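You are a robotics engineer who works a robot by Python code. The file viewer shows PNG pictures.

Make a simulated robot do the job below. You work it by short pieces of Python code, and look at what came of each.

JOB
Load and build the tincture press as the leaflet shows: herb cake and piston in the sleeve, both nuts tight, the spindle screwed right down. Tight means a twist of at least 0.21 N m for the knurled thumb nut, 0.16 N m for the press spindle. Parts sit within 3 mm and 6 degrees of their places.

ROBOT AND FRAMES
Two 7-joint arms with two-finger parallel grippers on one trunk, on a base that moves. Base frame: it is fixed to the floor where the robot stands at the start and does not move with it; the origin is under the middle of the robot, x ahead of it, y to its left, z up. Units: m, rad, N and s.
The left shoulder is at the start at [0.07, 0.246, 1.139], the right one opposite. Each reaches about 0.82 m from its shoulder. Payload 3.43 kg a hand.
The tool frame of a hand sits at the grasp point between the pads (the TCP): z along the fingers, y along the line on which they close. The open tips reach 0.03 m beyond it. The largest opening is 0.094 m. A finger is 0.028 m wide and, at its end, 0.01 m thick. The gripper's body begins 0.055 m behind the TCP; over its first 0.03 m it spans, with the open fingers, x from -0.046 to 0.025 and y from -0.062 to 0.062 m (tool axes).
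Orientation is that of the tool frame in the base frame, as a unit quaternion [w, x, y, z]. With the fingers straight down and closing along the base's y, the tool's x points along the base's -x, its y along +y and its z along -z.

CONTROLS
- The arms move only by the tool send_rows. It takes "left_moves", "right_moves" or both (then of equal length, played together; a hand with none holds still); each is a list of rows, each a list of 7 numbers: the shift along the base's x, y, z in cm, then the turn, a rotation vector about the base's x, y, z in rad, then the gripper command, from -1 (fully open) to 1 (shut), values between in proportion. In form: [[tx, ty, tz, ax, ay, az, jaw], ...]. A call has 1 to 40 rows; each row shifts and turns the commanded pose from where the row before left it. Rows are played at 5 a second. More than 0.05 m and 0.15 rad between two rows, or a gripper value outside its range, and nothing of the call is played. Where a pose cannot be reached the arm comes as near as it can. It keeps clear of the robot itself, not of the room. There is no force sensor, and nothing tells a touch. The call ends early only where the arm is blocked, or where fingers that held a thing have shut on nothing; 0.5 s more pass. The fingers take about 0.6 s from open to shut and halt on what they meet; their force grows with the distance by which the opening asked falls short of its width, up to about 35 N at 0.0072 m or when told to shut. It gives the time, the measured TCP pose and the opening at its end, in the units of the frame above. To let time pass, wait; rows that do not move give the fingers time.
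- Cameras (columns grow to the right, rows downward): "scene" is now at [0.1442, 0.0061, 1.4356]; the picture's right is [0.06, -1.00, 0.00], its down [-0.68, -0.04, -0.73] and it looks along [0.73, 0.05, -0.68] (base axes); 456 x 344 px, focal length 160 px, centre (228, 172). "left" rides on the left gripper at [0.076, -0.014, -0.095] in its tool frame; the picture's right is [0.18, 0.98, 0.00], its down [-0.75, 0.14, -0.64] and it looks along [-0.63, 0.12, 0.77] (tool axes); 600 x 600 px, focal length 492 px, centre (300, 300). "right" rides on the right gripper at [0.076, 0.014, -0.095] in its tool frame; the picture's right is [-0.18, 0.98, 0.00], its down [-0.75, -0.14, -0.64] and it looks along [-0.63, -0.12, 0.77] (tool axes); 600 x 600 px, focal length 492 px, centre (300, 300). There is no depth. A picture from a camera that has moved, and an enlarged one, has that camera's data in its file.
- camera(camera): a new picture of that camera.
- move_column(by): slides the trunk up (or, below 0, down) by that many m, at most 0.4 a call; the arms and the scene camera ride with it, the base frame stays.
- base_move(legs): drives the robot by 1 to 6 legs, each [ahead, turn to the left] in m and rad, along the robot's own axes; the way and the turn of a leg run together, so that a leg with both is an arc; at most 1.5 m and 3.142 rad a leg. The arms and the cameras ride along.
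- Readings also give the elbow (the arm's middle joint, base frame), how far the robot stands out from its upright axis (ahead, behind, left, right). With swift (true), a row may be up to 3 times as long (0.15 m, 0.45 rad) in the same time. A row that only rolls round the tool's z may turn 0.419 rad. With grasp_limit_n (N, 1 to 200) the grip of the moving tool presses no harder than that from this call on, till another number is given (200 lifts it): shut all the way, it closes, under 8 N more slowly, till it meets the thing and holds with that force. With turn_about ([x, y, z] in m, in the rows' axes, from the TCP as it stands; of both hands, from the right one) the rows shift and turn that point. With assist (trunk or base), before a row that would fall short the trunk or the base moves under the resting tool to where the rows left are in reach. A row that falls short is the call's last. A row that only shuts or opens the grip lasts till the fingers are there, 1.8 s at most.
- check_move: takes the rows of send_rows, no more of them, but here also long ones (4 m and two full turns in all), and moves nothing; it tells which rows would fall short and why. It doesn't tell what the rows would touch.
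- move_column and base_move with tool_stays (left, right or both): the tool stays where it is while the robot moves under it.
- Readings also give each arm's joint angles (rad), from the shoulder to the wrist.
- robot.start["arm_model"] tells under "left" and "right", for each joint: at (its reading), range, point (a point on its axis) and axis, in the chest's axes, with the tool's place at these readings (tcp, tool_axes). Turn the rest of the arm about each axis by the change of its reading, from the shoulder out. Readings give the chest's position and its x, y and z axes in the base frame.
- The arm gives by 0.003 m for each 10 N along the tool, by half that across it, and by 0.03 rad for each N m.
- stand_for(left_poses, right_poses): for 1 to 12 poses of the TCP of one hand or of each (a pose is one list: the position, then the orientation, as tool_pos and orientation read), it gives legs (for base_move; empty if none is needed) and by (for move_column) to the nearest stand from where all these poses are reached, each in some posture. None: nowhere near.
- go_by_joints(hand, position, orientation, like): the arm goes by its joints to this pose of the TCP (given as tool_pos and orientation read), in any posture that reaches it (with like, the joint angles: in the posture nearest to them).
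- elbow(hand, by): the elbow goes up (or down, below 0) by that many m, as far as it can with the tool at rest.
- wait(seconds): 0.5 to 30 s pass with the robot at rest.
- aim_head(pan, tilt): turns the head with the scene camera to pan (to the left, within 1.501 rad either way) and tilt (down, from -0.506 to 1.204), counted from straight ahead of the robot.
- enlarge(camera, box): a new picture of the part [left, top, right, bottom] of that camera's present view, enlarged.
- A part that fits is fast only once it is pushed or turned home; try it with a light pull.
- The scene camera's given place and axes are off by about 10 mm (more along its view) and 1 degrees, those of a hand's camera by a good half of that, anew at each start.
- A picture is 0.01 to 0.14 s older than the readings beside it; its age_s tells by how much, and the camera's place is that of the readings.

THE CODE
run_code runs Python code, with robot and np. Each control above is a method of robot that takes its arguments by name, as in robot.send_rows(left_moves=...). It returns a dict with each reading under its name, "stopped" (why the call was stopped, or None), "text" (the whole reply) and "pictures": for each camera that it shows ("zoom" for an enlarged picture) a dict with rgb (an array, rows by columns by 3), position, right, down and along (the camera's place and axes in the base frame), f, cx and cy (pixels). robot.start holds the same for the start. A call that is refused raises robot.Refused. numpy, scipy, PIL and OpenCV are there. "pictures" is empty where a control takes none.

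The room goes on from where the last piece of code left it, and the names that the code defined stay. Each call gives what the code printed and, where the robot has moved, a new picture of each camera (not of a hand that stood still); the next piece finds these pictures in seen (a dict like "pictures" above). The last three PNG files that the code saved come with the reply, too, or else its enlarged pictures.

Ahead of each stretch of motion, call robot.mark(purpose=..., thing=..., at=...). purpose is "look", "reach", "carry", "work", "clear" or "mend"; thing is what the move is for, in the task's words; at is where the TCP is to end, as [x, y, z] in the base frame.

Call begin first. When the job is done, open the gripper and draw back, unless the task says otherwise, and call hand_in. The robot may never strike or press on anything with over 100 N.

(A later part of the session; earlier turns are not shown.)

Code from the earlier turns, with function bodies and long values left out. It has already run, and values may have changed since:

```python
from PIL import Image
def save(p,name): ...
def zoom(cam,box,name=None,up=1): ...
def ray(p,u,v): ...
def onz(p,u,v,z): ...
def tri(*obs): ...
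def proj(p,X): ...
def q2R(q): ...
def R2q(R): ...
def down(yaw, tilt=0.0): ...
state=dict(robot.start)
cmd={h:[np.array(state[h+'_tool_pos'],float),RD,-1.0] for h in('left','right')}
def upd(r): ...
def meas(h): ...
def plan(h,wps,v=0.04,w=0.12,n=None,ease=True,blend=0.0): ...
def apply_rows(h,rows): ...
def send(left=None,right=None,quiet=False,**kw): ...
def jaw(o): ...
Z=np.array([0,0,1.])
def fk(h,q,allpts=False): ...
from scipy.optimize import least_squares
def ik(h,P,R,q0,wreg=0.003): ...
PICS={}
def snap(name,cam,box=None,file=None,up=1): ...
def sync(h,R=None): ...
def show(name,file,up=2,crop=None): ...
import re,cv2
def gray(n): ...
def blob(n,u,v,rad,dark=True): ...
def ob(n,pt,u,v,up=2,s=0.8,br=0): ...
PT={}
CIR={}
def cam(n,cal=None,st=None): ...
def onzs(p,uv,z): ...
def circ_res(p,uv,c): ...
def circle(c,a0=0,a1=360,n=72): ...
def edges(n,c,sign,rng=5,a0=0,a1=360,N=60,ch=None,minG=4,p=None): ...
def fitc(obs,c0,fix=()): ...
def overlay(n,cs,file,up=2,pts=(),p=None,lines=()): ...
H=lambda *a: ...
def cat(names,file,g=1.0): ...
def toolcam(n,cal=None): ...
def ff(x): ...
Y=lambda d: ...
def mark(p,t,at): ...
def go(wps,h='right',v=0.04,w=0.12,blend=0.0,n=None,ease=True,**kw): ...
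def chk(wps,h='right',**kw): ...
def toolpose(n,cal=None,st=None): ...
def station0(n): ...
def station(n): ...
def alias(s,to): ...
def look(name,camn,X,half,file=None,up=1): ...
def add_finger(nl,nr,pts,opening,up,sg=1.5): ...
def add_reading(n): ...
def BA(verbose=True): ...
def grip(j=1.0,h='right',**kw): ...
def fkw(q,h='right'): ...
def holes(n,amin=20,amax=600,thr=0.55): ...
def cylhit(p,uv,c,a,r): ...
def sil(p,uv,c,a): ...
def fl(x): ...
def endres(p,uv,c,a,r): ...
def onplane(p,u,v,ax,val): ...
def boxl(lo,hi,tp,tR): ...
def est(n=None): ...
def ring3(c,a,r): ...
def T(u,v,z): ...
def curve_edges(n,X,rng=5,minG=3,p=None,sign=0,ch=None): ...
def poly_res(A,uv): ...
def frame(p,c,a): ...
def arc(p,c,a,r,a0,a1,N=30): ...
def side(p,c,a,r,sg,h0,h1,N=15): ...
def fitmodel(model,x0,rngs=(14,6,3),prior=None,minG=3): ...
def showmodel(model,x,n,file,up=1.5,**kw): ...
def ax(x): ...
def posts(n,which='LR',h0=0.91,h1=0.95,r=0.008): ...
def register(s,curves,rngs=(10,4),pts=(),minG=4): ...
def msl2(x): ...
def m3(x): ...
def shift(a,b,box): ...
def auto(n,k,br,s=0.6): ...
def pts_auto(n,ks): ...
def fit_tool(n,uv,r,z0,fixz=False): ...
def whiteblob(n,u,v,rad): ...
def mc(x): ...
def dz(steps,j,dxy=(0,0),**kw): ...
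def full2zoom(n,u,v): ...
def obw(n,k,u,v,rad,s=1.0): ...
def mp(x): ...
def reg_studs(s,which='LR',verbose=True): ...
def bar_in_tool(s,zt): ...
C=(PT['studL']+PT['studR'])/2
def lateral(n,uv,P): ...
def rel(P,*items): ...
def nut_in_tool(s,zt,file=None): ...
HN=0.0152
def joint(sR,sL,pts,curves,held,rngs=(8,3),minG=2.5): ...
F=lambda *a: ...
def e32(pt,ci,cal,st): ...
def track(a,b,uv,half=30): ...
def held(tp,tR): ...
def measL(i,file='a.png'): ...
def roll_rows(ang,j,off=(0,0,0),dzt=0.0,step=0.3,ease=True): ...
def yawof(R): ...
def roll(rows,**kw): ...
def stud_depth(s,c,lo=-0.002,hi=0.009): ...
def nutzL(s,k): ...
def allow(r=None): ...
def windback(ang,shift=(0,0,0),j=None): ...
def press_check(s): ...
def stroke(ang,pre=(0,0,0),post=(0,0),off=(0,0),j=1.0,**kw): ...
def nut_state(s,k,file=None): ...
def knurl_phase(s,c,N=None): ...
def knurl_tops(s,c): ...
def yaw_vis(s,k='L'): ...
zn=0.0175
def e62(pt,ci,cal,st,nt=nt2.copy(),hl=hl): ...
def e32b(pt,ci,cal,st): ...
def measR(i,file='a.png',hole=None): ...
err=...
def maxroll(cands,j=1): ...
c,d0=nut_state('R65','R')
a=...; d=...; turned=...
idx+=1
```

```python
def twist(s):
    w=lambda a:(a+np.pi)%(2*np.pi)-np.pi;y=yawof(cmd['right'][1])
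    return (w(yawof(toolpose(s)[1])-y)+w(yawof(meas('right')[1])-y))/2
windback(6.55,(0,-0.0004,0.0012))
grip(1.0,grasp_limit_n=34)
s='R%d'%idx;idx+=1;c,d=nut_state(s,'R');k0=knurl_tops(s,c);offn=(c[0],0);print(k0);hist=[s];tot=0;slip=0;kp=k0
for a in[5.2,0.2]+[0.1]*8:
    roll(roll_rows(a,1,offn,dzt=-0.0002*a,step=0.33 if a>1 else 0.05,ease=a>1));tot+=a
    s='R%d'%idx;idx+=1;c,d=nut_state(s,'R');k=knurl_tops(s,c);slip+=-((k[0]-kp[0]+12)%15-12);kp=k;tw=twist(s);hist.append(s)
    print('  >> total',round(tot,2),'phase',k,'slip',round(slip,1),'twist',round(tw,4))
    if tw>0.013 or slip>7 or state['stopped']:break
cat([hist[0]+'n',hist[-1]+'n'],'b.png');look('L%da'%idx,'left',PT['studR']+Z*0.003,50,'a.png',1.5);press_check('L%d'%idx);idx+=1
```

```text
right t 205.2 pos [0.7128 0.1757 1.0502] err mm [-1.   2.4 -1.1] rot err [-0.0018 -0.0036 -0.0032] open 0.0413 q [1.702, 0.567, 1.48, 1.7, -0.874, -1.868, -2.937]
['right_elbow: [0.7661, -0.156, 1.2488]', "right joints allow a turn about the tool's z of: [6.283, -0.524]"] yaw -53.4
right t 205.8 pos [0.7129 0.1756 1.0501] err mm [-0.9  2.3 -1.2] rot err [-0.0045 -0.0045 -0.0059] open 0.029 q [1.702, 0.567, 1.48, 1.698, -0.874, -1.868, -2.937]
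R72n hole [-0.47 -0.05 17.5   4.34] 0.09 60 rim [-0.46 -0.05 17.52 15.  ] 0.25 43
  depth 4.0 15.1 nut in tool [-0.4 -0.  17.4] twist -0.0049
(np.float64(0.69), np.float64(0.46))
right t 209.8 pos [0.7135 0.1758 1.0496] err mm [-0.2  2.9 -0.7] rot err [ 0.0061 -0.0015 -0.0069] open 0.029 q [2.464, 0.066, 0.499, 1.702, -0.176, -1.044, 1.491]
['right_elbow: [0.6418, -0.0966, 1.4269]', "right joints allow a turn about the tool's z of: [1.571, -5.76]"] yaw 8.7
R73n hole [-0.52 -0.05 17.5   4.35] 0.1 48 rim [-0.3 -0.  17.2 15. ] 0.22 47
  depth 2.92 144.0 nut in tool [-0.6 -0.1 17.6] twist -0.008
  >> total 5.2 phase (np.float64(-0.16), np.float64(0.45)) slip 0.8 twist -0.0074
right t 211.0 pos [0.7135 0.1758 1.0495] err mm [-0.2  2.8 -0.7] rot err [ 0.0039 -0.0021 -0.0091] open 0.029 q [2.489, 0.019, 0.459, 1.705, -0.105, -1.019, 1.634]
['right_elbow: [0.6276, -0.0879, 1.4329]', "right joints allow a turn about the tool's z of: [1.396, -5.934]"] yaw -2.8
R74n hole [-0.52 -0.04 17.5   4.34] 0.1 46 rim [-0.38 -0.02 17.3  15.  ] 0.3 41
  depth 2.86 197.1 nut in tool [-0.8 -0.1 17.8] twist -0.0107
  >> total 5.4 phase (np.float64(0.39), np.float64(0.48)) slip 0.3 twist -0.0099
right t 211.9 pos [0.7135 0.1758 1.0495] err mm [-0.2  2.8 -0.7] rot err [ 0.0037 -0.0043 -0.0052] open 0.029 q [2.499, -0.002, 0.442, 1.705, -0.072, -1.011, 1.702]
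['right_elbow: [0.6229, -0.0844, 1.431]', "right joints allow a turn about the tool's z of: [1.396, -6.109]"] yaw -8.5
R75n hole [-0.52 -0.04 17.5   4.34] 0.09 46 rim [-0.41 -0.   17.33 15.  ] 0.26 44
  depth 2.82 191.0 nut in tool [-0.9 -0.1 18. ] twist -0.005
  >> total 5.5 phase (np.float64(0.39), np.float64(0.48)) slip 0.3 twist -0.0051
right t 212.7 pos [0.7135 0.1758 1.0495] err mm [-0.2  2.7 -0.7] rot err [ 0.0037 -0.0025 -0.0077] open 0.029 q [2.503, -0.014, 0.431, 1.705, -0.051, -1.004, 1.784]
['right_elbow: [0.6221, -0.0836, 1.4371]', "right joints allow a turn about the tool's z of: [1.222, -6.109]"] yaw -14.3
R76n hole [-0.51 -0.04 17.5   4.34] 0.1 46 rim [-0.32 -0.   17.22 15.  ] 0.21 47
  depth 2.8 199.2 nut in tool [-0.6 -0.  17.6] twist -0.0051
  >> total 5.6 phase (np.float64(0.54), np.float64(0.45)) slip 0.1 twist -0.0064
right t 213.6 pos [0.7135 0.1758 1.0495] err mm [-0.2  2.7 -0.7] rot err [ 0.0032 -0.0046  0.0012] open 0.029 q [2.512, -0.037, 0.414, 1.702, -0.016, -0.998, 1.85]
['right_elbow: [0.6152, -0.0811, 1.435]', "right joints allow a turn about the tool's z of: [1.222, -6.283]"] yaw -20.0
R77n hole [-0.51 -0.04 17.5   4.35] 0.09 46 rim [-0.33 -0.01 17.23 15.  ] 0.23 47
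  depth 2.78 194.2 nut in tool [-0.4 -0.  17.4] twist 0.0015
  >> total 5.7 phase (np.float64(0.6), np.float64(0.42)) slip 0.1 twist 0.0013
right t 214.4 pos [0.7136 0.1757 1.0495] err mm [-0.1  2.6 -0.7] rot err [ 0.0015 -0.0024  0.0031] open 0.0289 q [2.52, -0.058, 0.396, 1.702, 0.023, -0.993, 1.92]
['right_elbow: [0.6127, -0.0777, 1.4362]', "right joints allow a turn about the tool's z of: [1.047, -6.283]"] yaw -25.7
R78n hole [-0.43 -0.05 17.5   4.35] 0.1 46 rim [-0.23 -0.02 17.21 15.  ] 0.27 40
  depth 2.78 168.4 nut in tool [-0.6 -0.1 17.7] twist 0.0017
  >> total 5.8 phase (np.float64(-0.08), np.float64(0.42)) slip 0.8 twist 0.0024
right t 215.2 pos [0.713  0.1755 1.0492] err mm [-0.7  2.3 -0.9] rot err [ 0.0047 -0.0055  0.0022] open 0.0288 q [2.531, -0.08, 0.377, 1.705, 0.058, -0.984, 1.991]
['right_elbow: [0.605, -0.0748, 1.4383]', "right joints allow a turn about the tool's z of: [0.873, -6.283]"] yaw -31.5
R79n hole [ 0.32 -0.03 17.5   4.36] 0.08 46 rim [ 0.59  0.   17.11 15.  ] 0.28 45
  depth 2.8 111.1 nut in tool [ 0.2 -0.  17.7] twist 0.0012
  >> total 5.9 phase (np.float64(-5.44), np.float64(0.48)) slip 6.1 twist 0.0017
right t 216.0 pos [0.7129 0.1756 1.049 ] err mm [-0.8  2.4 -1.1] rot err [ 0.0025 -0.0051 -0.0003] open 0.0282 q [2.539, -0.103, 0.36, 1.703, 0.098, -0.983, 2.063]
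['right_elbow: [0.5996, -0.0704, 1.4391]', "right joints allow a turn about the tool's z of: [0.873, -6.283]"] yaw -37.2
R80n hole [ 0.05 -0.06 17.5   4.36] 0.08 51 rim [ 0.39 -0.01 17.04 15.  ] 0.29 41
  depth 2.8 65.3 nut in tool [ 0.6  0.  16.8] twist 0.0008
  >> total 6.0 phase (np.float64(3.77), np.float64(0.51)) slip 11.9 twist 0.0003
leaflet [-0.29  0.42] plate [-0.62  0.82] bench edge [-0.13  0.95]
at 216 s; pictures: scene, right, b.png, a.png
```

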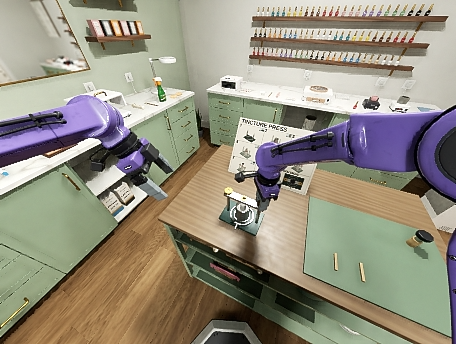

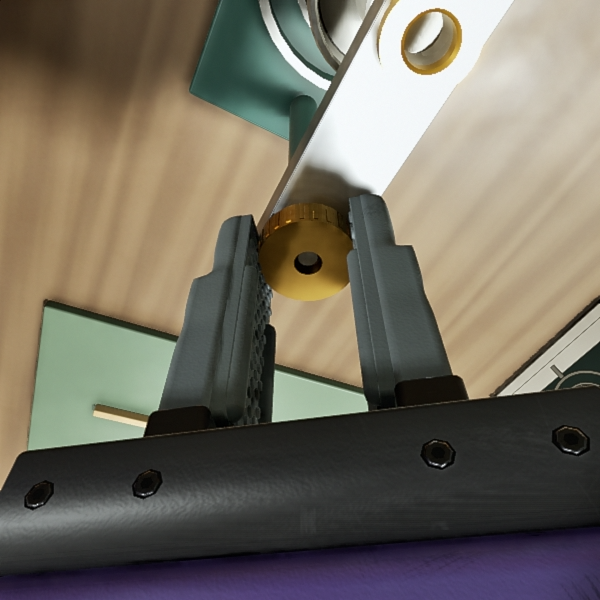

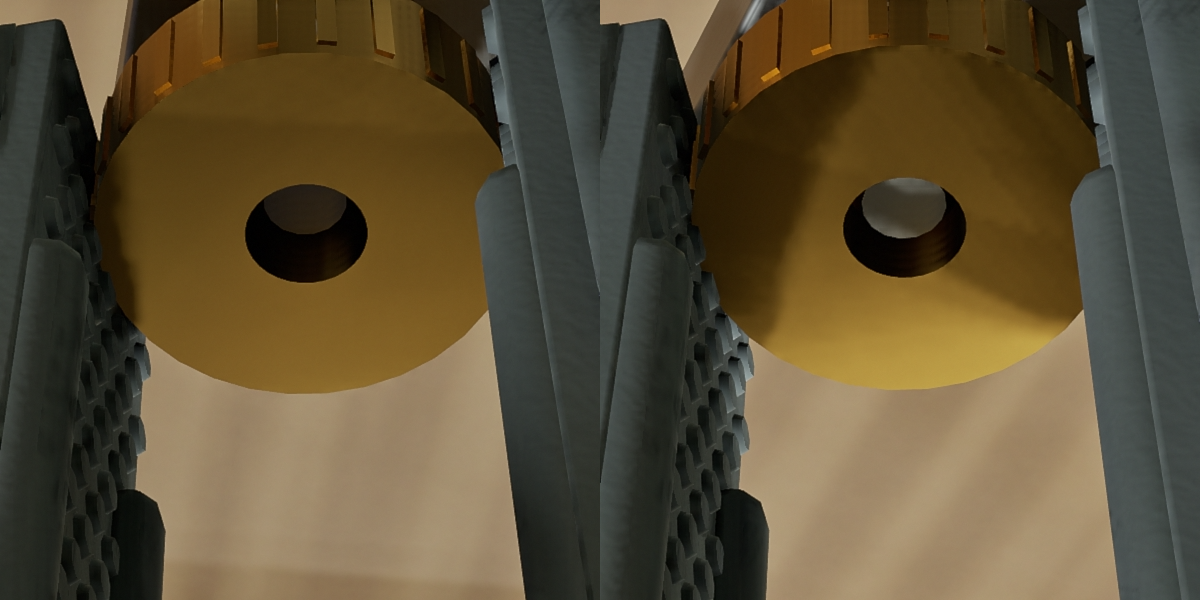

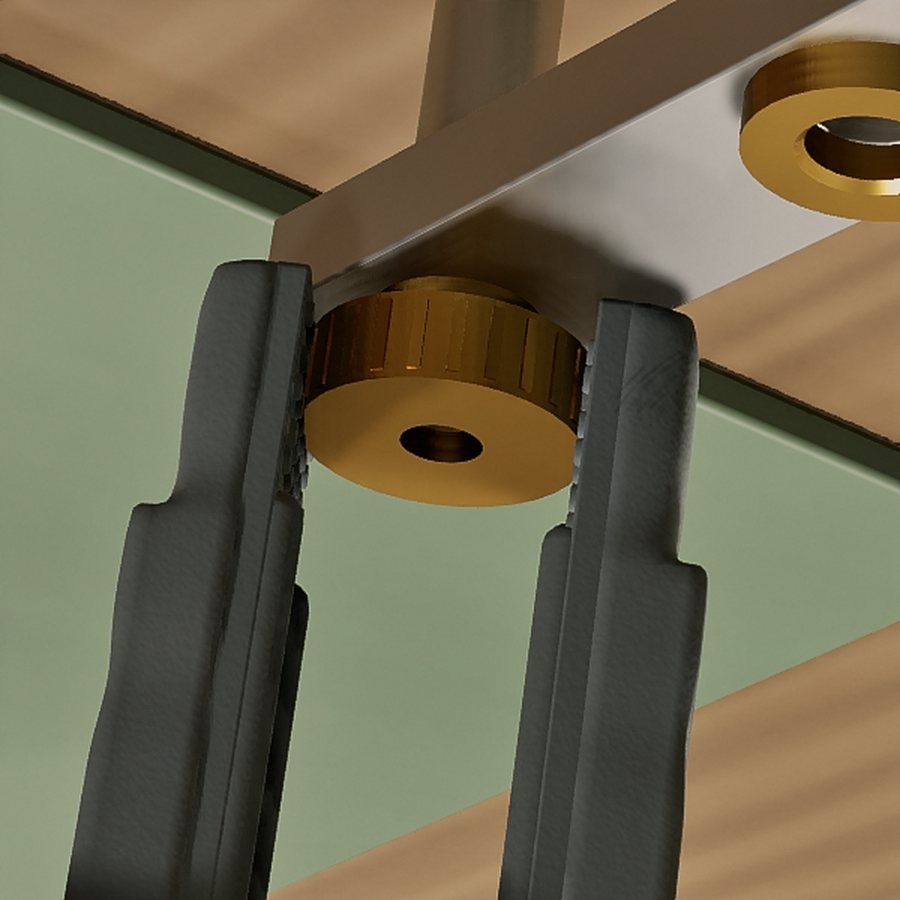

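```python
for a in[0.08,0.05,0.05]:
    roll(roll_rows(a,1,(0,0),step=0.04,ease=False));tot+=a
    s='R%d'%idx;idx+=1;c,d=nut_state(s,'R');k=knurl_tops(s,c);slip+=-((k[0]-kp[0]+12)%15-12);kp=k;tw=twist(s);hist.append(s)
    print('  >> total',round(tot,2),'phase',k,'slip',round(slip,1),'twist',round(tw,4))
    if tw>0.007 or state['stopped']:break
cat([hist[-2]+'n',hist[-1]+'n'],'b.png');press_check('L%d'%idx);idx+=1
```

```text
right t 217.0 pos [0.7129 0.1755 1.0489] err mm [-0.8  2.3 -1.2] rot err [ 0.0019 -0.0007  0.0076] open 0.0281 q [2.545, -0.12, 0.347, 1.703, 0.127, -0.981, 2.117]
['right_elbow: [0.5941, -0.0681, 1.4412]', "right joints allow a turn about the tool's z of: [0.698, -6.283]"] yaw -41.8
R82n hole [ 0.07 -0.09 17.5   4.37] 0.07 50 rim [ 0.48 -0.04 16.95 15.  ] 0.3 42
  depth 2.84 26.6 nut in tool [ 0.7  0.  16.6] twist 0.0055
  >> total 6.08 phase (np.float64(0.42), np.float64(0.5)) slip 15.3 twist 0.0066
right t 217.7 pos [0.7127 0.1755 1.0489] err mm [-1.   2.3 -1.2] rot err [-0.0008 -0.0018  0.0146] open 0.0281 q [2.545, -0.115, 0.353, 1.705, 0.115, -0.981, 2.169]
['right_elbow: [0.5976, -0.0691, 1.4393]', "right joints allow a turn about the tool's z of: [0.698, -6.283]"] yaw -44.6
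R83n hole [-0.09 -0.07 17.5   4.36] 0.09 50 rim [ 0.34 -0.02 16.93 15.  ] 0.31 45
  depth 2.84 29.4 nut in tool [ 0.5  0.  16.6] twist 0.0141
  >> total 6.13 phase (np.float64(-0.24), np.float64(0.47)) slip 15.9 twist 0.0143
leaflet [-0.29  0.38] plate [-0.51  0.64] bench edge [-0.11  0.67]
at 218 s; pictures: scene, right, b.png
```

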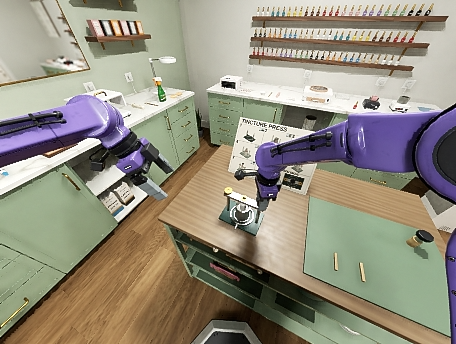

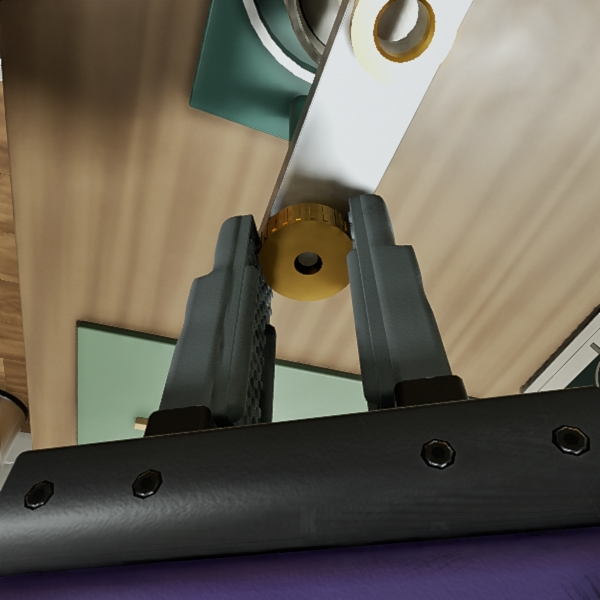

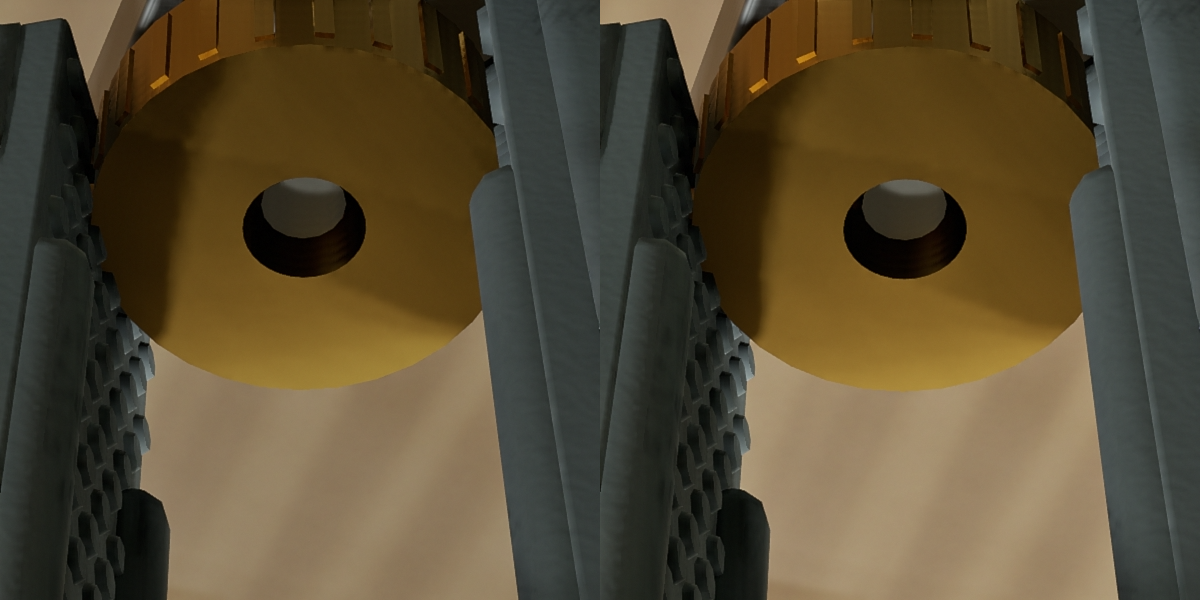

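```python
def ortho(n,c,half=0.04,N=600,p=None):
    p=cam(n) if p is None else p;t=(np.arange(N)+.5)/N*2*half-half;X=np.stack(np.broadcast_arrays(c[0]+t[None,:],c[1]-t[:,None],c[2]),-1)
    A=proj(p,X.reshape(-1,3)).reshape(N,N,2)-.5;return cv2.remap(np.asarray(PICS[n]['rgb']).astype(np.uint8),A[...,0].astype(np.float32),A[...,1].astype(np.float32),cv2.INTER_CUBIC)
K=np.array([1.0446,-0.3075,0.9655])
im=np.concatenate([ortho(n,K) for n in('S2c','S1e','L2b')],1);Image.fromarray((255*(im/255)**0.6).astype(np.uint8)).save('a.png')
for nme,uv in dict(knobtop=(725,1053),knob_under_near=(735,978),holder_top=(748,926),holder_bottom=(770,816)).items():print(nme,lateral('L2b',np.array(uv)/2,K))
for nme,a,b in(('holder',(700,921),(798,932)),('collar',(706,960),(776,970)),('knob',(652,1025),(803,1045))):print(nme,lateral('L2b',np.array(a)/2,K)[0]-lateral('L2b',np.array(b)/2,K)[0])
snap('x','left',[520,205,600,285],'b.png',1.5)
```

```text
knobtop (np.float64(0.0008925566485210665), array([0.7562, 0.6544]), np.float64(0.9674579541409378))
knob_under_near (np.float64(-0.0005446725175029777), array([0.7571, 0.6533]), np.float64(0.9454082855317296))
holder_top (np.float64(0.00011598701963098073), array([0.7567, 0.6538]), np.float64(0.9295798015406094))
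holder_bottom (np.float64(4.300168649629503e-06), array([0.7568, 0.6537]), np.float64(0.8956496161356178))
holder -0.027655252360622447
collar -0.01977524779786086
knob -0.04218548354769994
at 218 s; pictures: a.png, b.png
```

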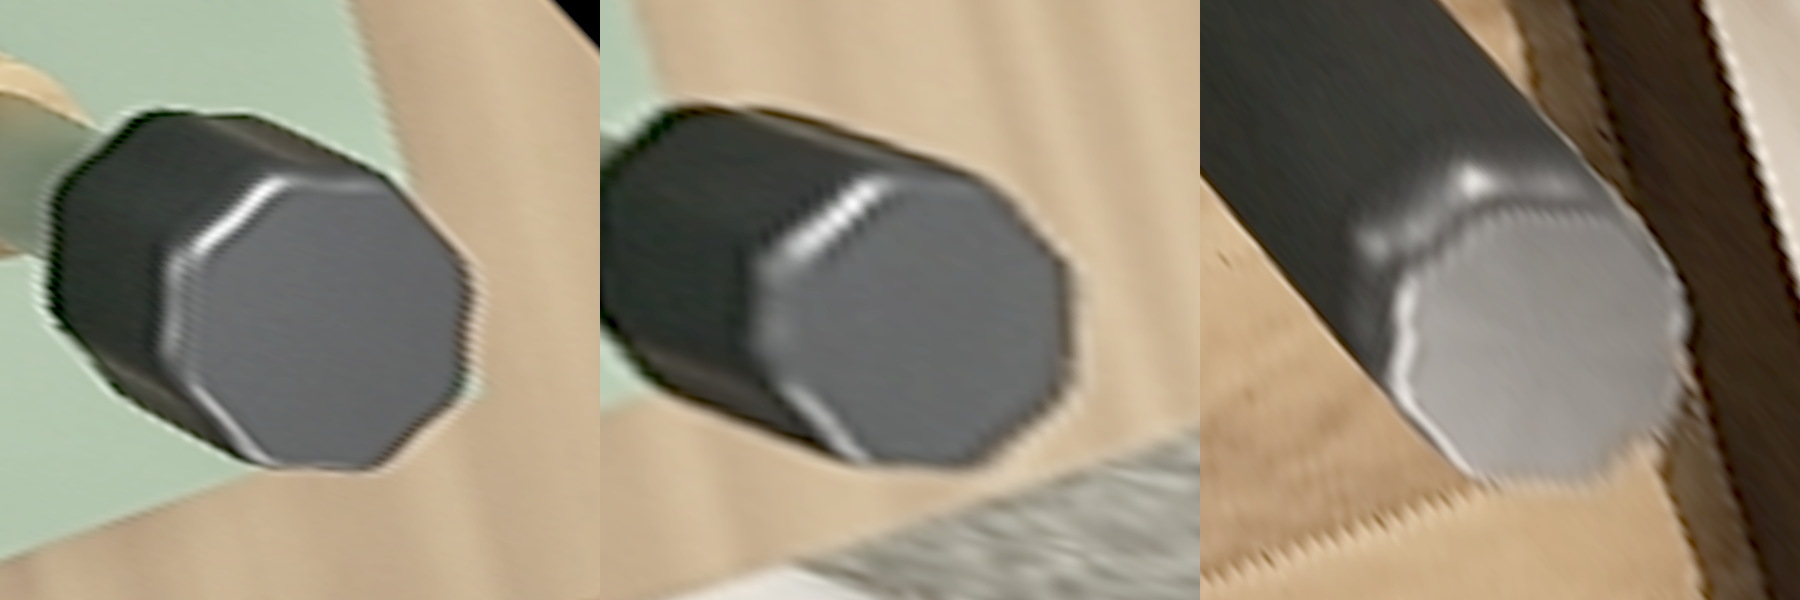

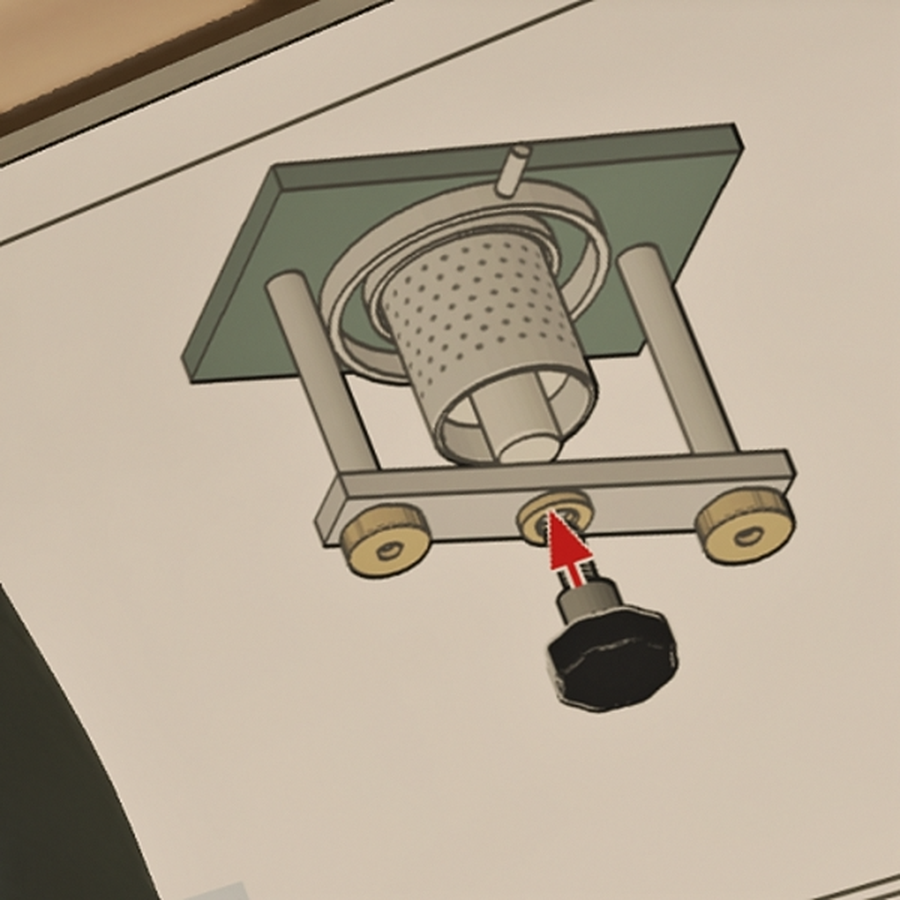

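```python
j=jaw(0.044);p0=cmd['right'][0].copy()
mark('clear','knurled thumb nut',p0+Z*0.04)
grip(j,grasp_limit_n=200)
K=np.array([1.0446,-0.3085,0.968]);js=jaw(0.058);gs=K+Z*0.009
w=[(p0+Z*0.035,Y(-40),j),([0.86,-0.04,1.075],Y(45),js),(gs+[-0.006,0.008,0.062],Y(130),js),(gs+Z*0.045,Y(132),js)]
rows=plan('right',w,v=0.03,w=0.14,blend=0.008)+[[0,0,-0.6,0,0,0,js]]
t=robot.check_move(right_moves=rows)['text'];print(len(rows),t)
if t.startswith('every'):
    mark('reach','press spindle',gs);send(right=rows)
    look('R90a','right',K-Z*0.02,105,'a.png',1.5);print(toolpose('R90')[0],state['right_elbow'])
    look('L90a','left',C-Z*0.02,90,'b.png',2);look('S90a','scene',C-Z*0.04,28);look('L90b','left',K-Z*0.02,50,'c.png',1.5);look('S90b','scene',K-Z*0.02,28);press_check('L90')
```

```text
right t 218.2 pos [0.7135 0.1738 1.0474] err mm [-0.2  0.6 -2.7] rot err [-0.0048  0.0041 -0.0025] open 0.0438 q [2.541, -0.119, 0.351, 1.7, 0.126, -0.99, 2.183]
26 every row is in reach
right t 224.1 pos [ 1.0439 -0.3054  1.0126] err mm [-0.7  3.1 -3.4] rot err [-0.001   0.0026 -0.0009] open 0.0574 q [2.405, 1.257, 0.335, 1.061, -0.682, -1.585, -1.539]
[ 1.0451 -0.3072  1.0133] [0.7253, -0.3759, 1.2726]
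leaflet [-0.17  0.36] plate [-0.38  0.35] bench edge [-0.14  0.28]
at 224 s; pictures: scene, right, a.png, b.png, c.png
```

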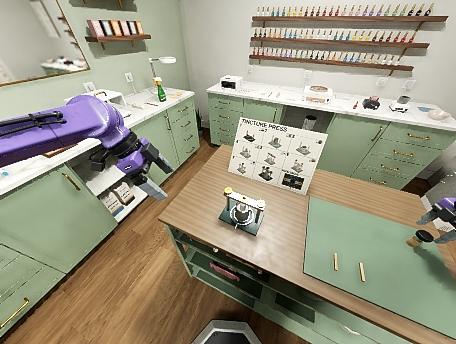

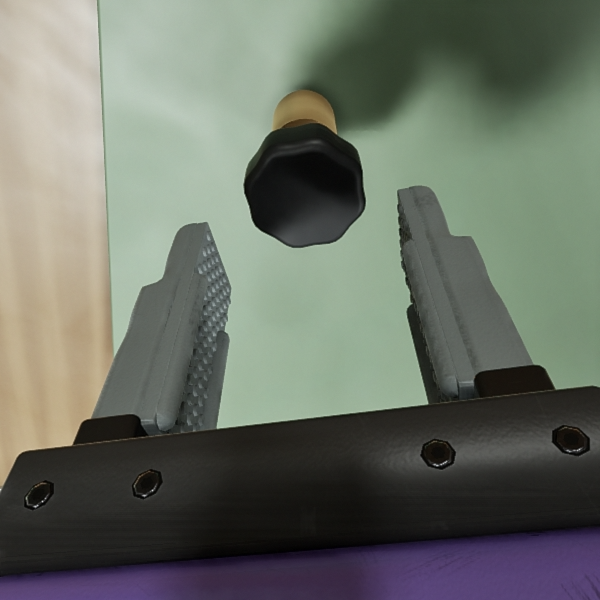

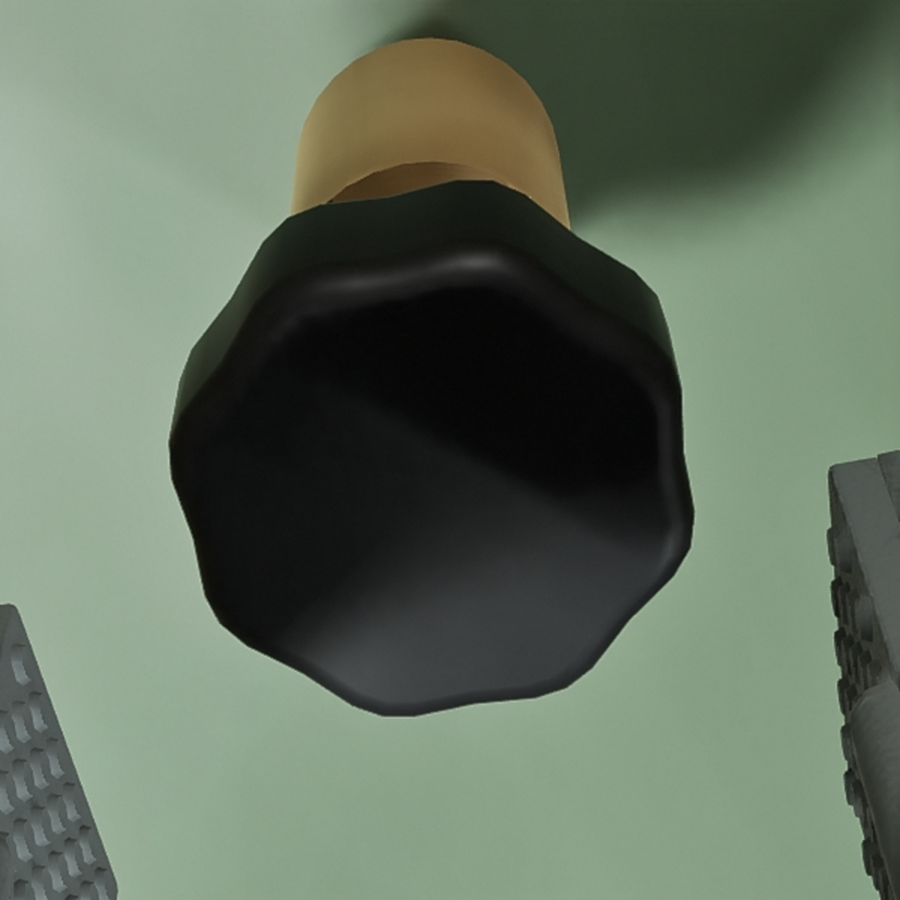

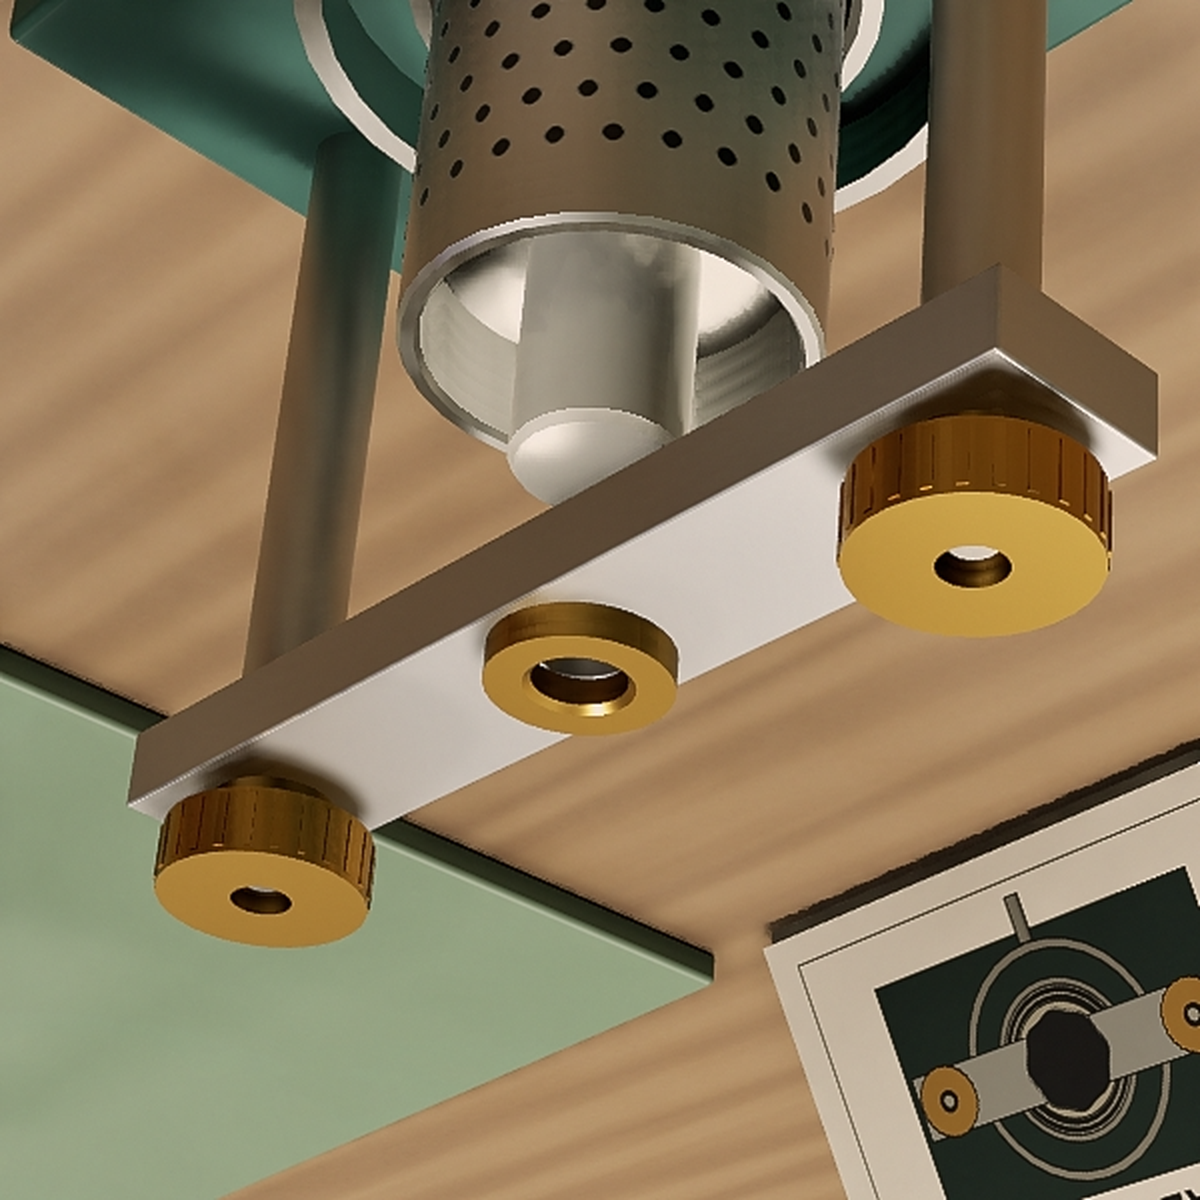

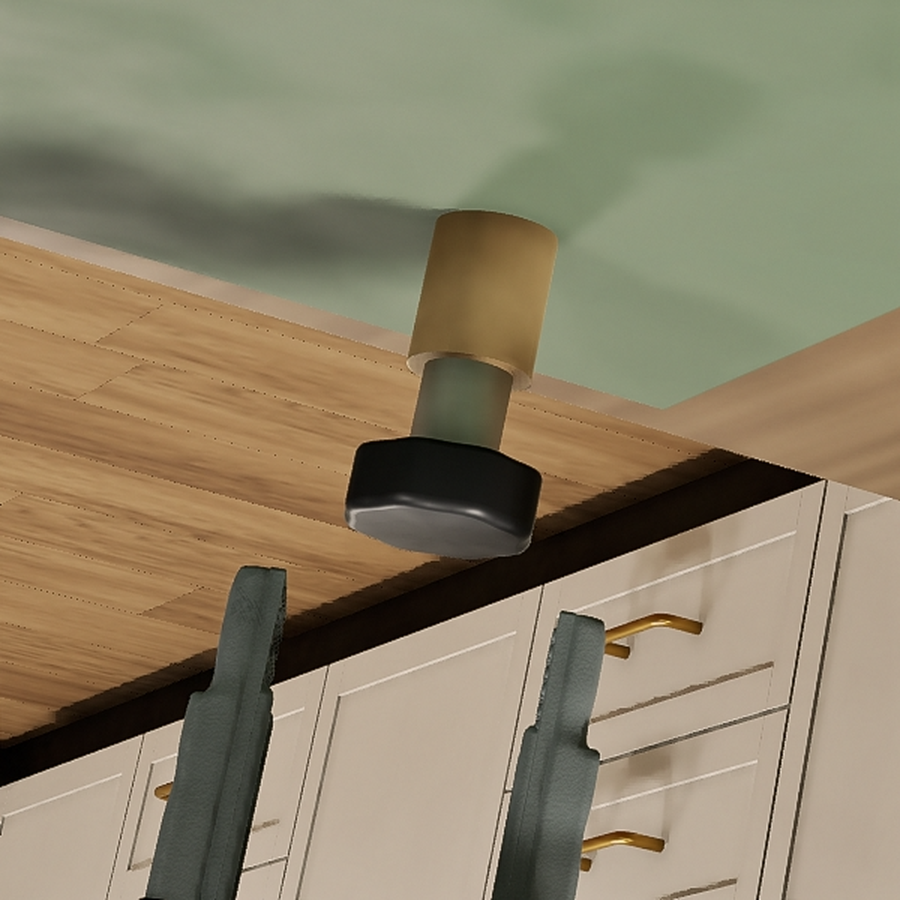

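```python
def lobed(p,c,a,r0,am,ph,a0,a1,N=60,ex=np.array([1.,0,0])):
    e1=ex-(ex@a)*a;e1/=np.linalg.norm(e1);e2=np.cross(a,e1);d=p['position']-c;b=np.arctan2(d@e2,d@e1);t=b+np.radians(np.linspace(a0,a1,N));r=r0-am*np.cos(8*(t-ph))
    return c+r[:,None]*(np.cos(t)[:,None]*e1+np.sin(t)[:,None]*e2)
print('heights',[ (n,round(lateral('L90b',np.array(uv)/1.5,K)[2],4),round(lateral('L90b',np.array(uv)/1.5,K)[0]*1000,1)) for n,uv in dict(top=(438,533),rimtop=(439,525),rimbot=(449,465),htop=(469,371),hbot=(497,228),collar=(462,405)).items()])
tp,tR=toolpose('R90');print('tips pred',[proj(cam('L90b'),tp+tR@[-0.0137,s*0.0295,0.029])*1.5 for s in(1,-1)])
def mk(x):
    pr=cam('R90a');return [('R90a',lobed(pr,np.r_[x[:2],0.9660],Z,x[2],x[3],x[4],85,275,90)),('R90a',lobed(pr,np.r_[x[:2],x[5]],Z,x[2],x[3],x[4],-70,70,70))]
x=fitmodel(mk,[*K[:2],0.0205,0.0007,np.radians(-3),0.952],rngs=(18,8,3));print('flat dir',np.degrees(x[4]));KX=x.copy()
showmodel(mk,x,'R90a','a.png')
print('holder',fitc([('R90a',F((297,160),(430,38),(559,155),(340,75),(520,75)))],[*K[:2],0.894,0.0138],fix=(2,)))
print(tp,meas('right')[0],cmd['right'][0])
```

```text
heights [('top', np.float64(0.9671), np.float64(0.2)), ('rimtop', np.float64(0.9653), np.float64(0.1)), ('rimbot', np.float64(0.9514), np.float64(-0.4)), ('htop', np.float64(0.9292), np.float64(-0.2)), ('hbot', np.float64(0.8946), np.float64(-0.5)), ('collar', np.float64(0.9372), np.float64(-0.2))]
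tips pred [array([290.9693, 572.0021]), array([565.1124, 613.5652])]
fit [ 1.0486 -0.312   0.0205  0.0006 -0.0592  0.9679] med res 0.31 pts [90, 25]
flat dir -3.3918573922697743
holder (array([ 1.048 , -0.3111,  0.894 ,  0.0139]), 0.29)
[ 1.0451 -0.3072  1.0133] [ 1.0439 -0.3054  1.0126] [ 1.0446 -0.3085  1.016 ]
at 224 s; pictures: a.png
```

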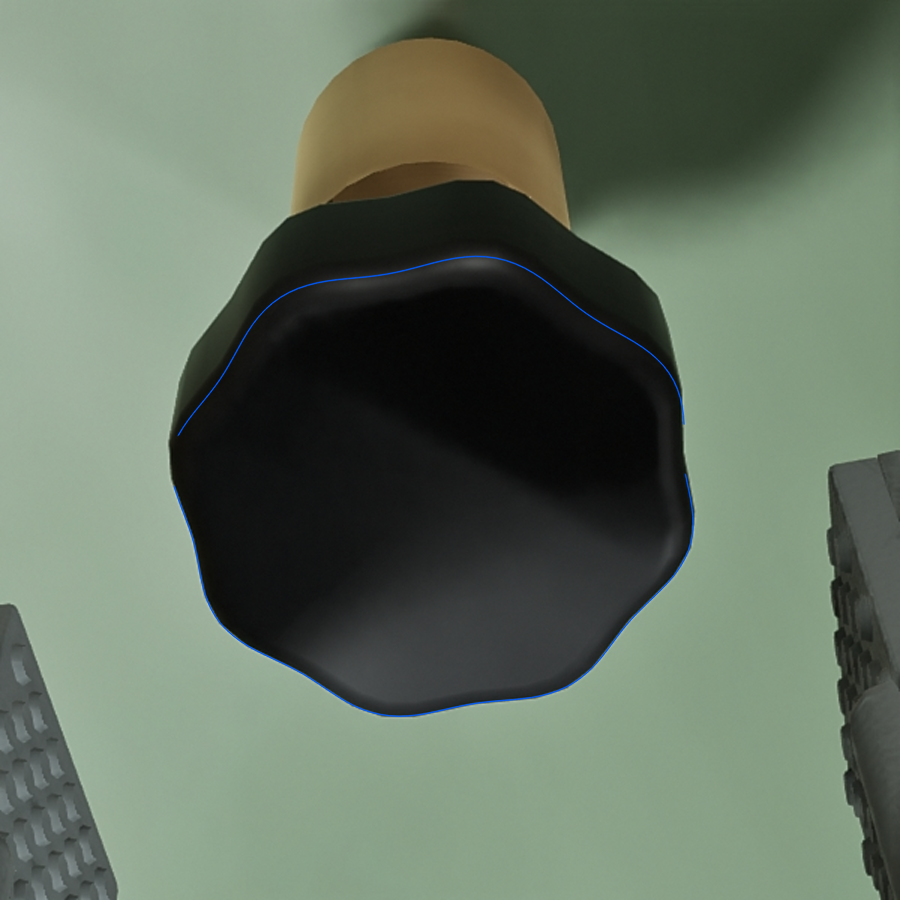

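```python
g=np.array([1.0474,-0.3113,0.9755]);YS=Y(131.6)
rows=plan('right',[(g+Z*0.025,YS,js),(g+Z*0.003,YS,jaw(0.054))],v=0.014)+[[0,0,-0.3,0,0,0,jaw(0.054)]]
send(right=rows)
def knob_in_tool(s,zt,x0=(0,0,0),file=None,spans=((120,240),),rngs=(18,8,3)):
    if s not in PICS:snap(s,'right')
    n=s+'k';snap(n,'right',[212,185,402,375]);p=toolcam(n);x=np.array(x0,float)
    mod=lambda x:[lobed(p,np.array([x[0],x[1],zt]),Z,0.0207,0.0006,x[2],a0,a1,70) for a0,a1 in spans]
    for rg in rngs:
        E=[curve_edges(n,X,rg,3,p) for X in mod(x)]
        r=least_squares(lambda x:np.concatenate([poly_res(proj(p,X),e) for X,e in zip(mod(x),E)]),x,loss='cauchy',f_scale=max(0.7,rg/5),x_scale=[1e-3,1e-3,0.05]);x=r.x
    print(n,'knob in tool mm',(x[:2]*1000).round(2),'flat deg',np.degrees(x[2]).round(2),'res',np.median(np.abs(r.fun)).round(2),[len(e) for e in E])
    if file:overlay(n,[],file,1.5,p=p,lines=mod(x))
    return x
snap('R91','right');zk=(toolpose('R91')[0][2]+meas('right')[0][2])/2-0.964;print(zk,toolpose('R91')[0])
kx=knob_in_tool('R91',zk,file='a.png',spans=((95,265),))
```

```text
right t 225.6 pos [ 1.0444 -0.3106  0.9727] err mm [-3.   0.7 -2.8] rot err [-0.001   0.0026  0.0069] open 0.0543 q [2.26, 1.241, 0.351, 1.026, -0.661, -1.457, -1.625]
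0.008950510662323441 [ 1.0467 -0.3109  0.9732]
R91k knob in tool mm [ 0.45 -1.64] flat deg 0.4 res 0.35 [70]
at 226 s; pictures: scene, right, a.png
```

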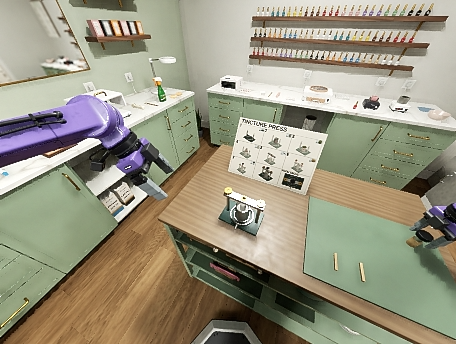

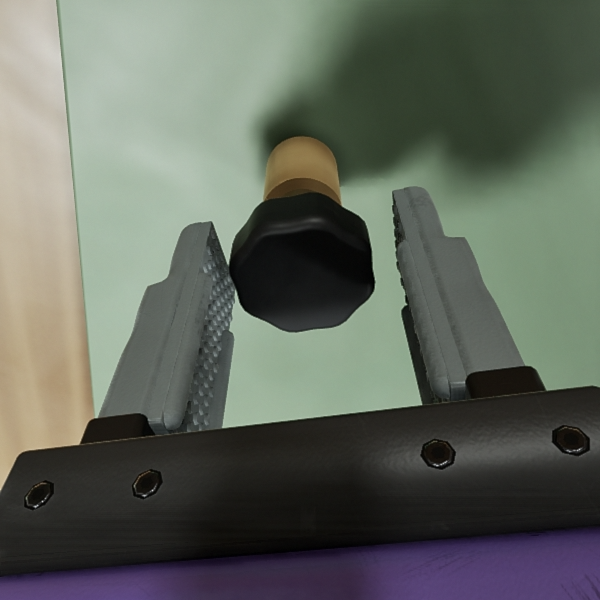

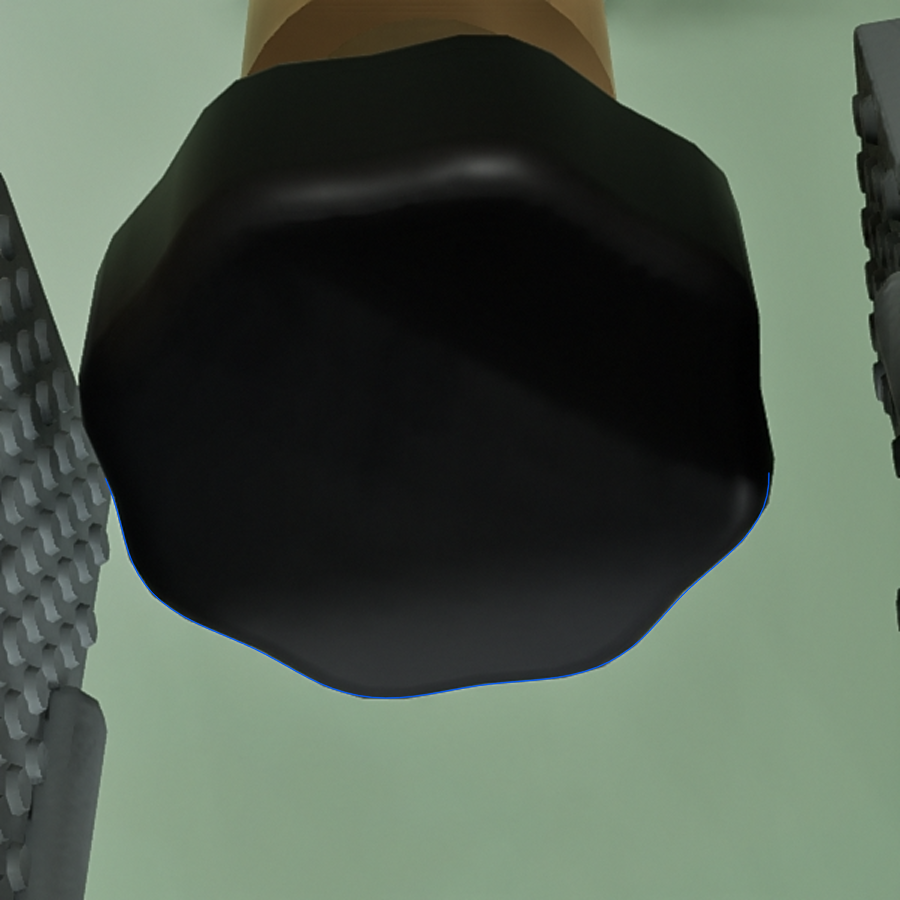

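```python
e=cmd['right'][1].apply([kx[0],kx[1],0])*100
send(right=[[e[0],e[1],0,0,0,0,jaw(0.048)],[0,0,0,0,0,0,1]])
snap('R92','right');zk=(zk+(toolpose('R92')[0][2]+meas('right')[0][2])/2-0.964)/2;print(zk);kx=knob_in_tool('R92',zk)
if 0.036<state['right_opening']<0.044:
    mark('carry','press spindle',[*CIR['bush2'][:2],1.10])
    dz([3,6,9,11,12,12,7],1)
    kx2=knob_in_tool('R93',zk);tp,tR=toolpose('R93');print(tp)
    look('L93a','left',tp-Z*0.06,50,'a.png',1.5);look('S93a','scene',tp-Z*0.06,28,'b.png',2)
```

```text
right t 226.9 pos [ 1.0475 -0.3078  0.9737] err mm [-1.4  2.7 -1.8] rot err [-0.001   0.0026 -0.0002] open 0.0404 q [2.239, 1.227, 0.358, 1.011, -0.642, -1.456, -1.627]
0.00933046890296646
R92k knob in tool mm [ 0.43 -0.12] flat deg 0.25 res 0.34 [70]
right t 228.8 pos [ 1.0476 -0.3114  1.0327] err mm [-1.3 -0.9 -2.8] rot err [-0.001   0.0026 -0.0002] open 0.0404 q [2.419, 1.255, 0.367, 1.026, -0.668, -1.655, -1.524]
R93k knob in tool mm [ 0.43 -0.12] flat deg 0.24 res 0.35 [70]
[ 1.0489 -0.3126  1.0316]
at 229 s; pictures: scene, right, a.png, b.png
```

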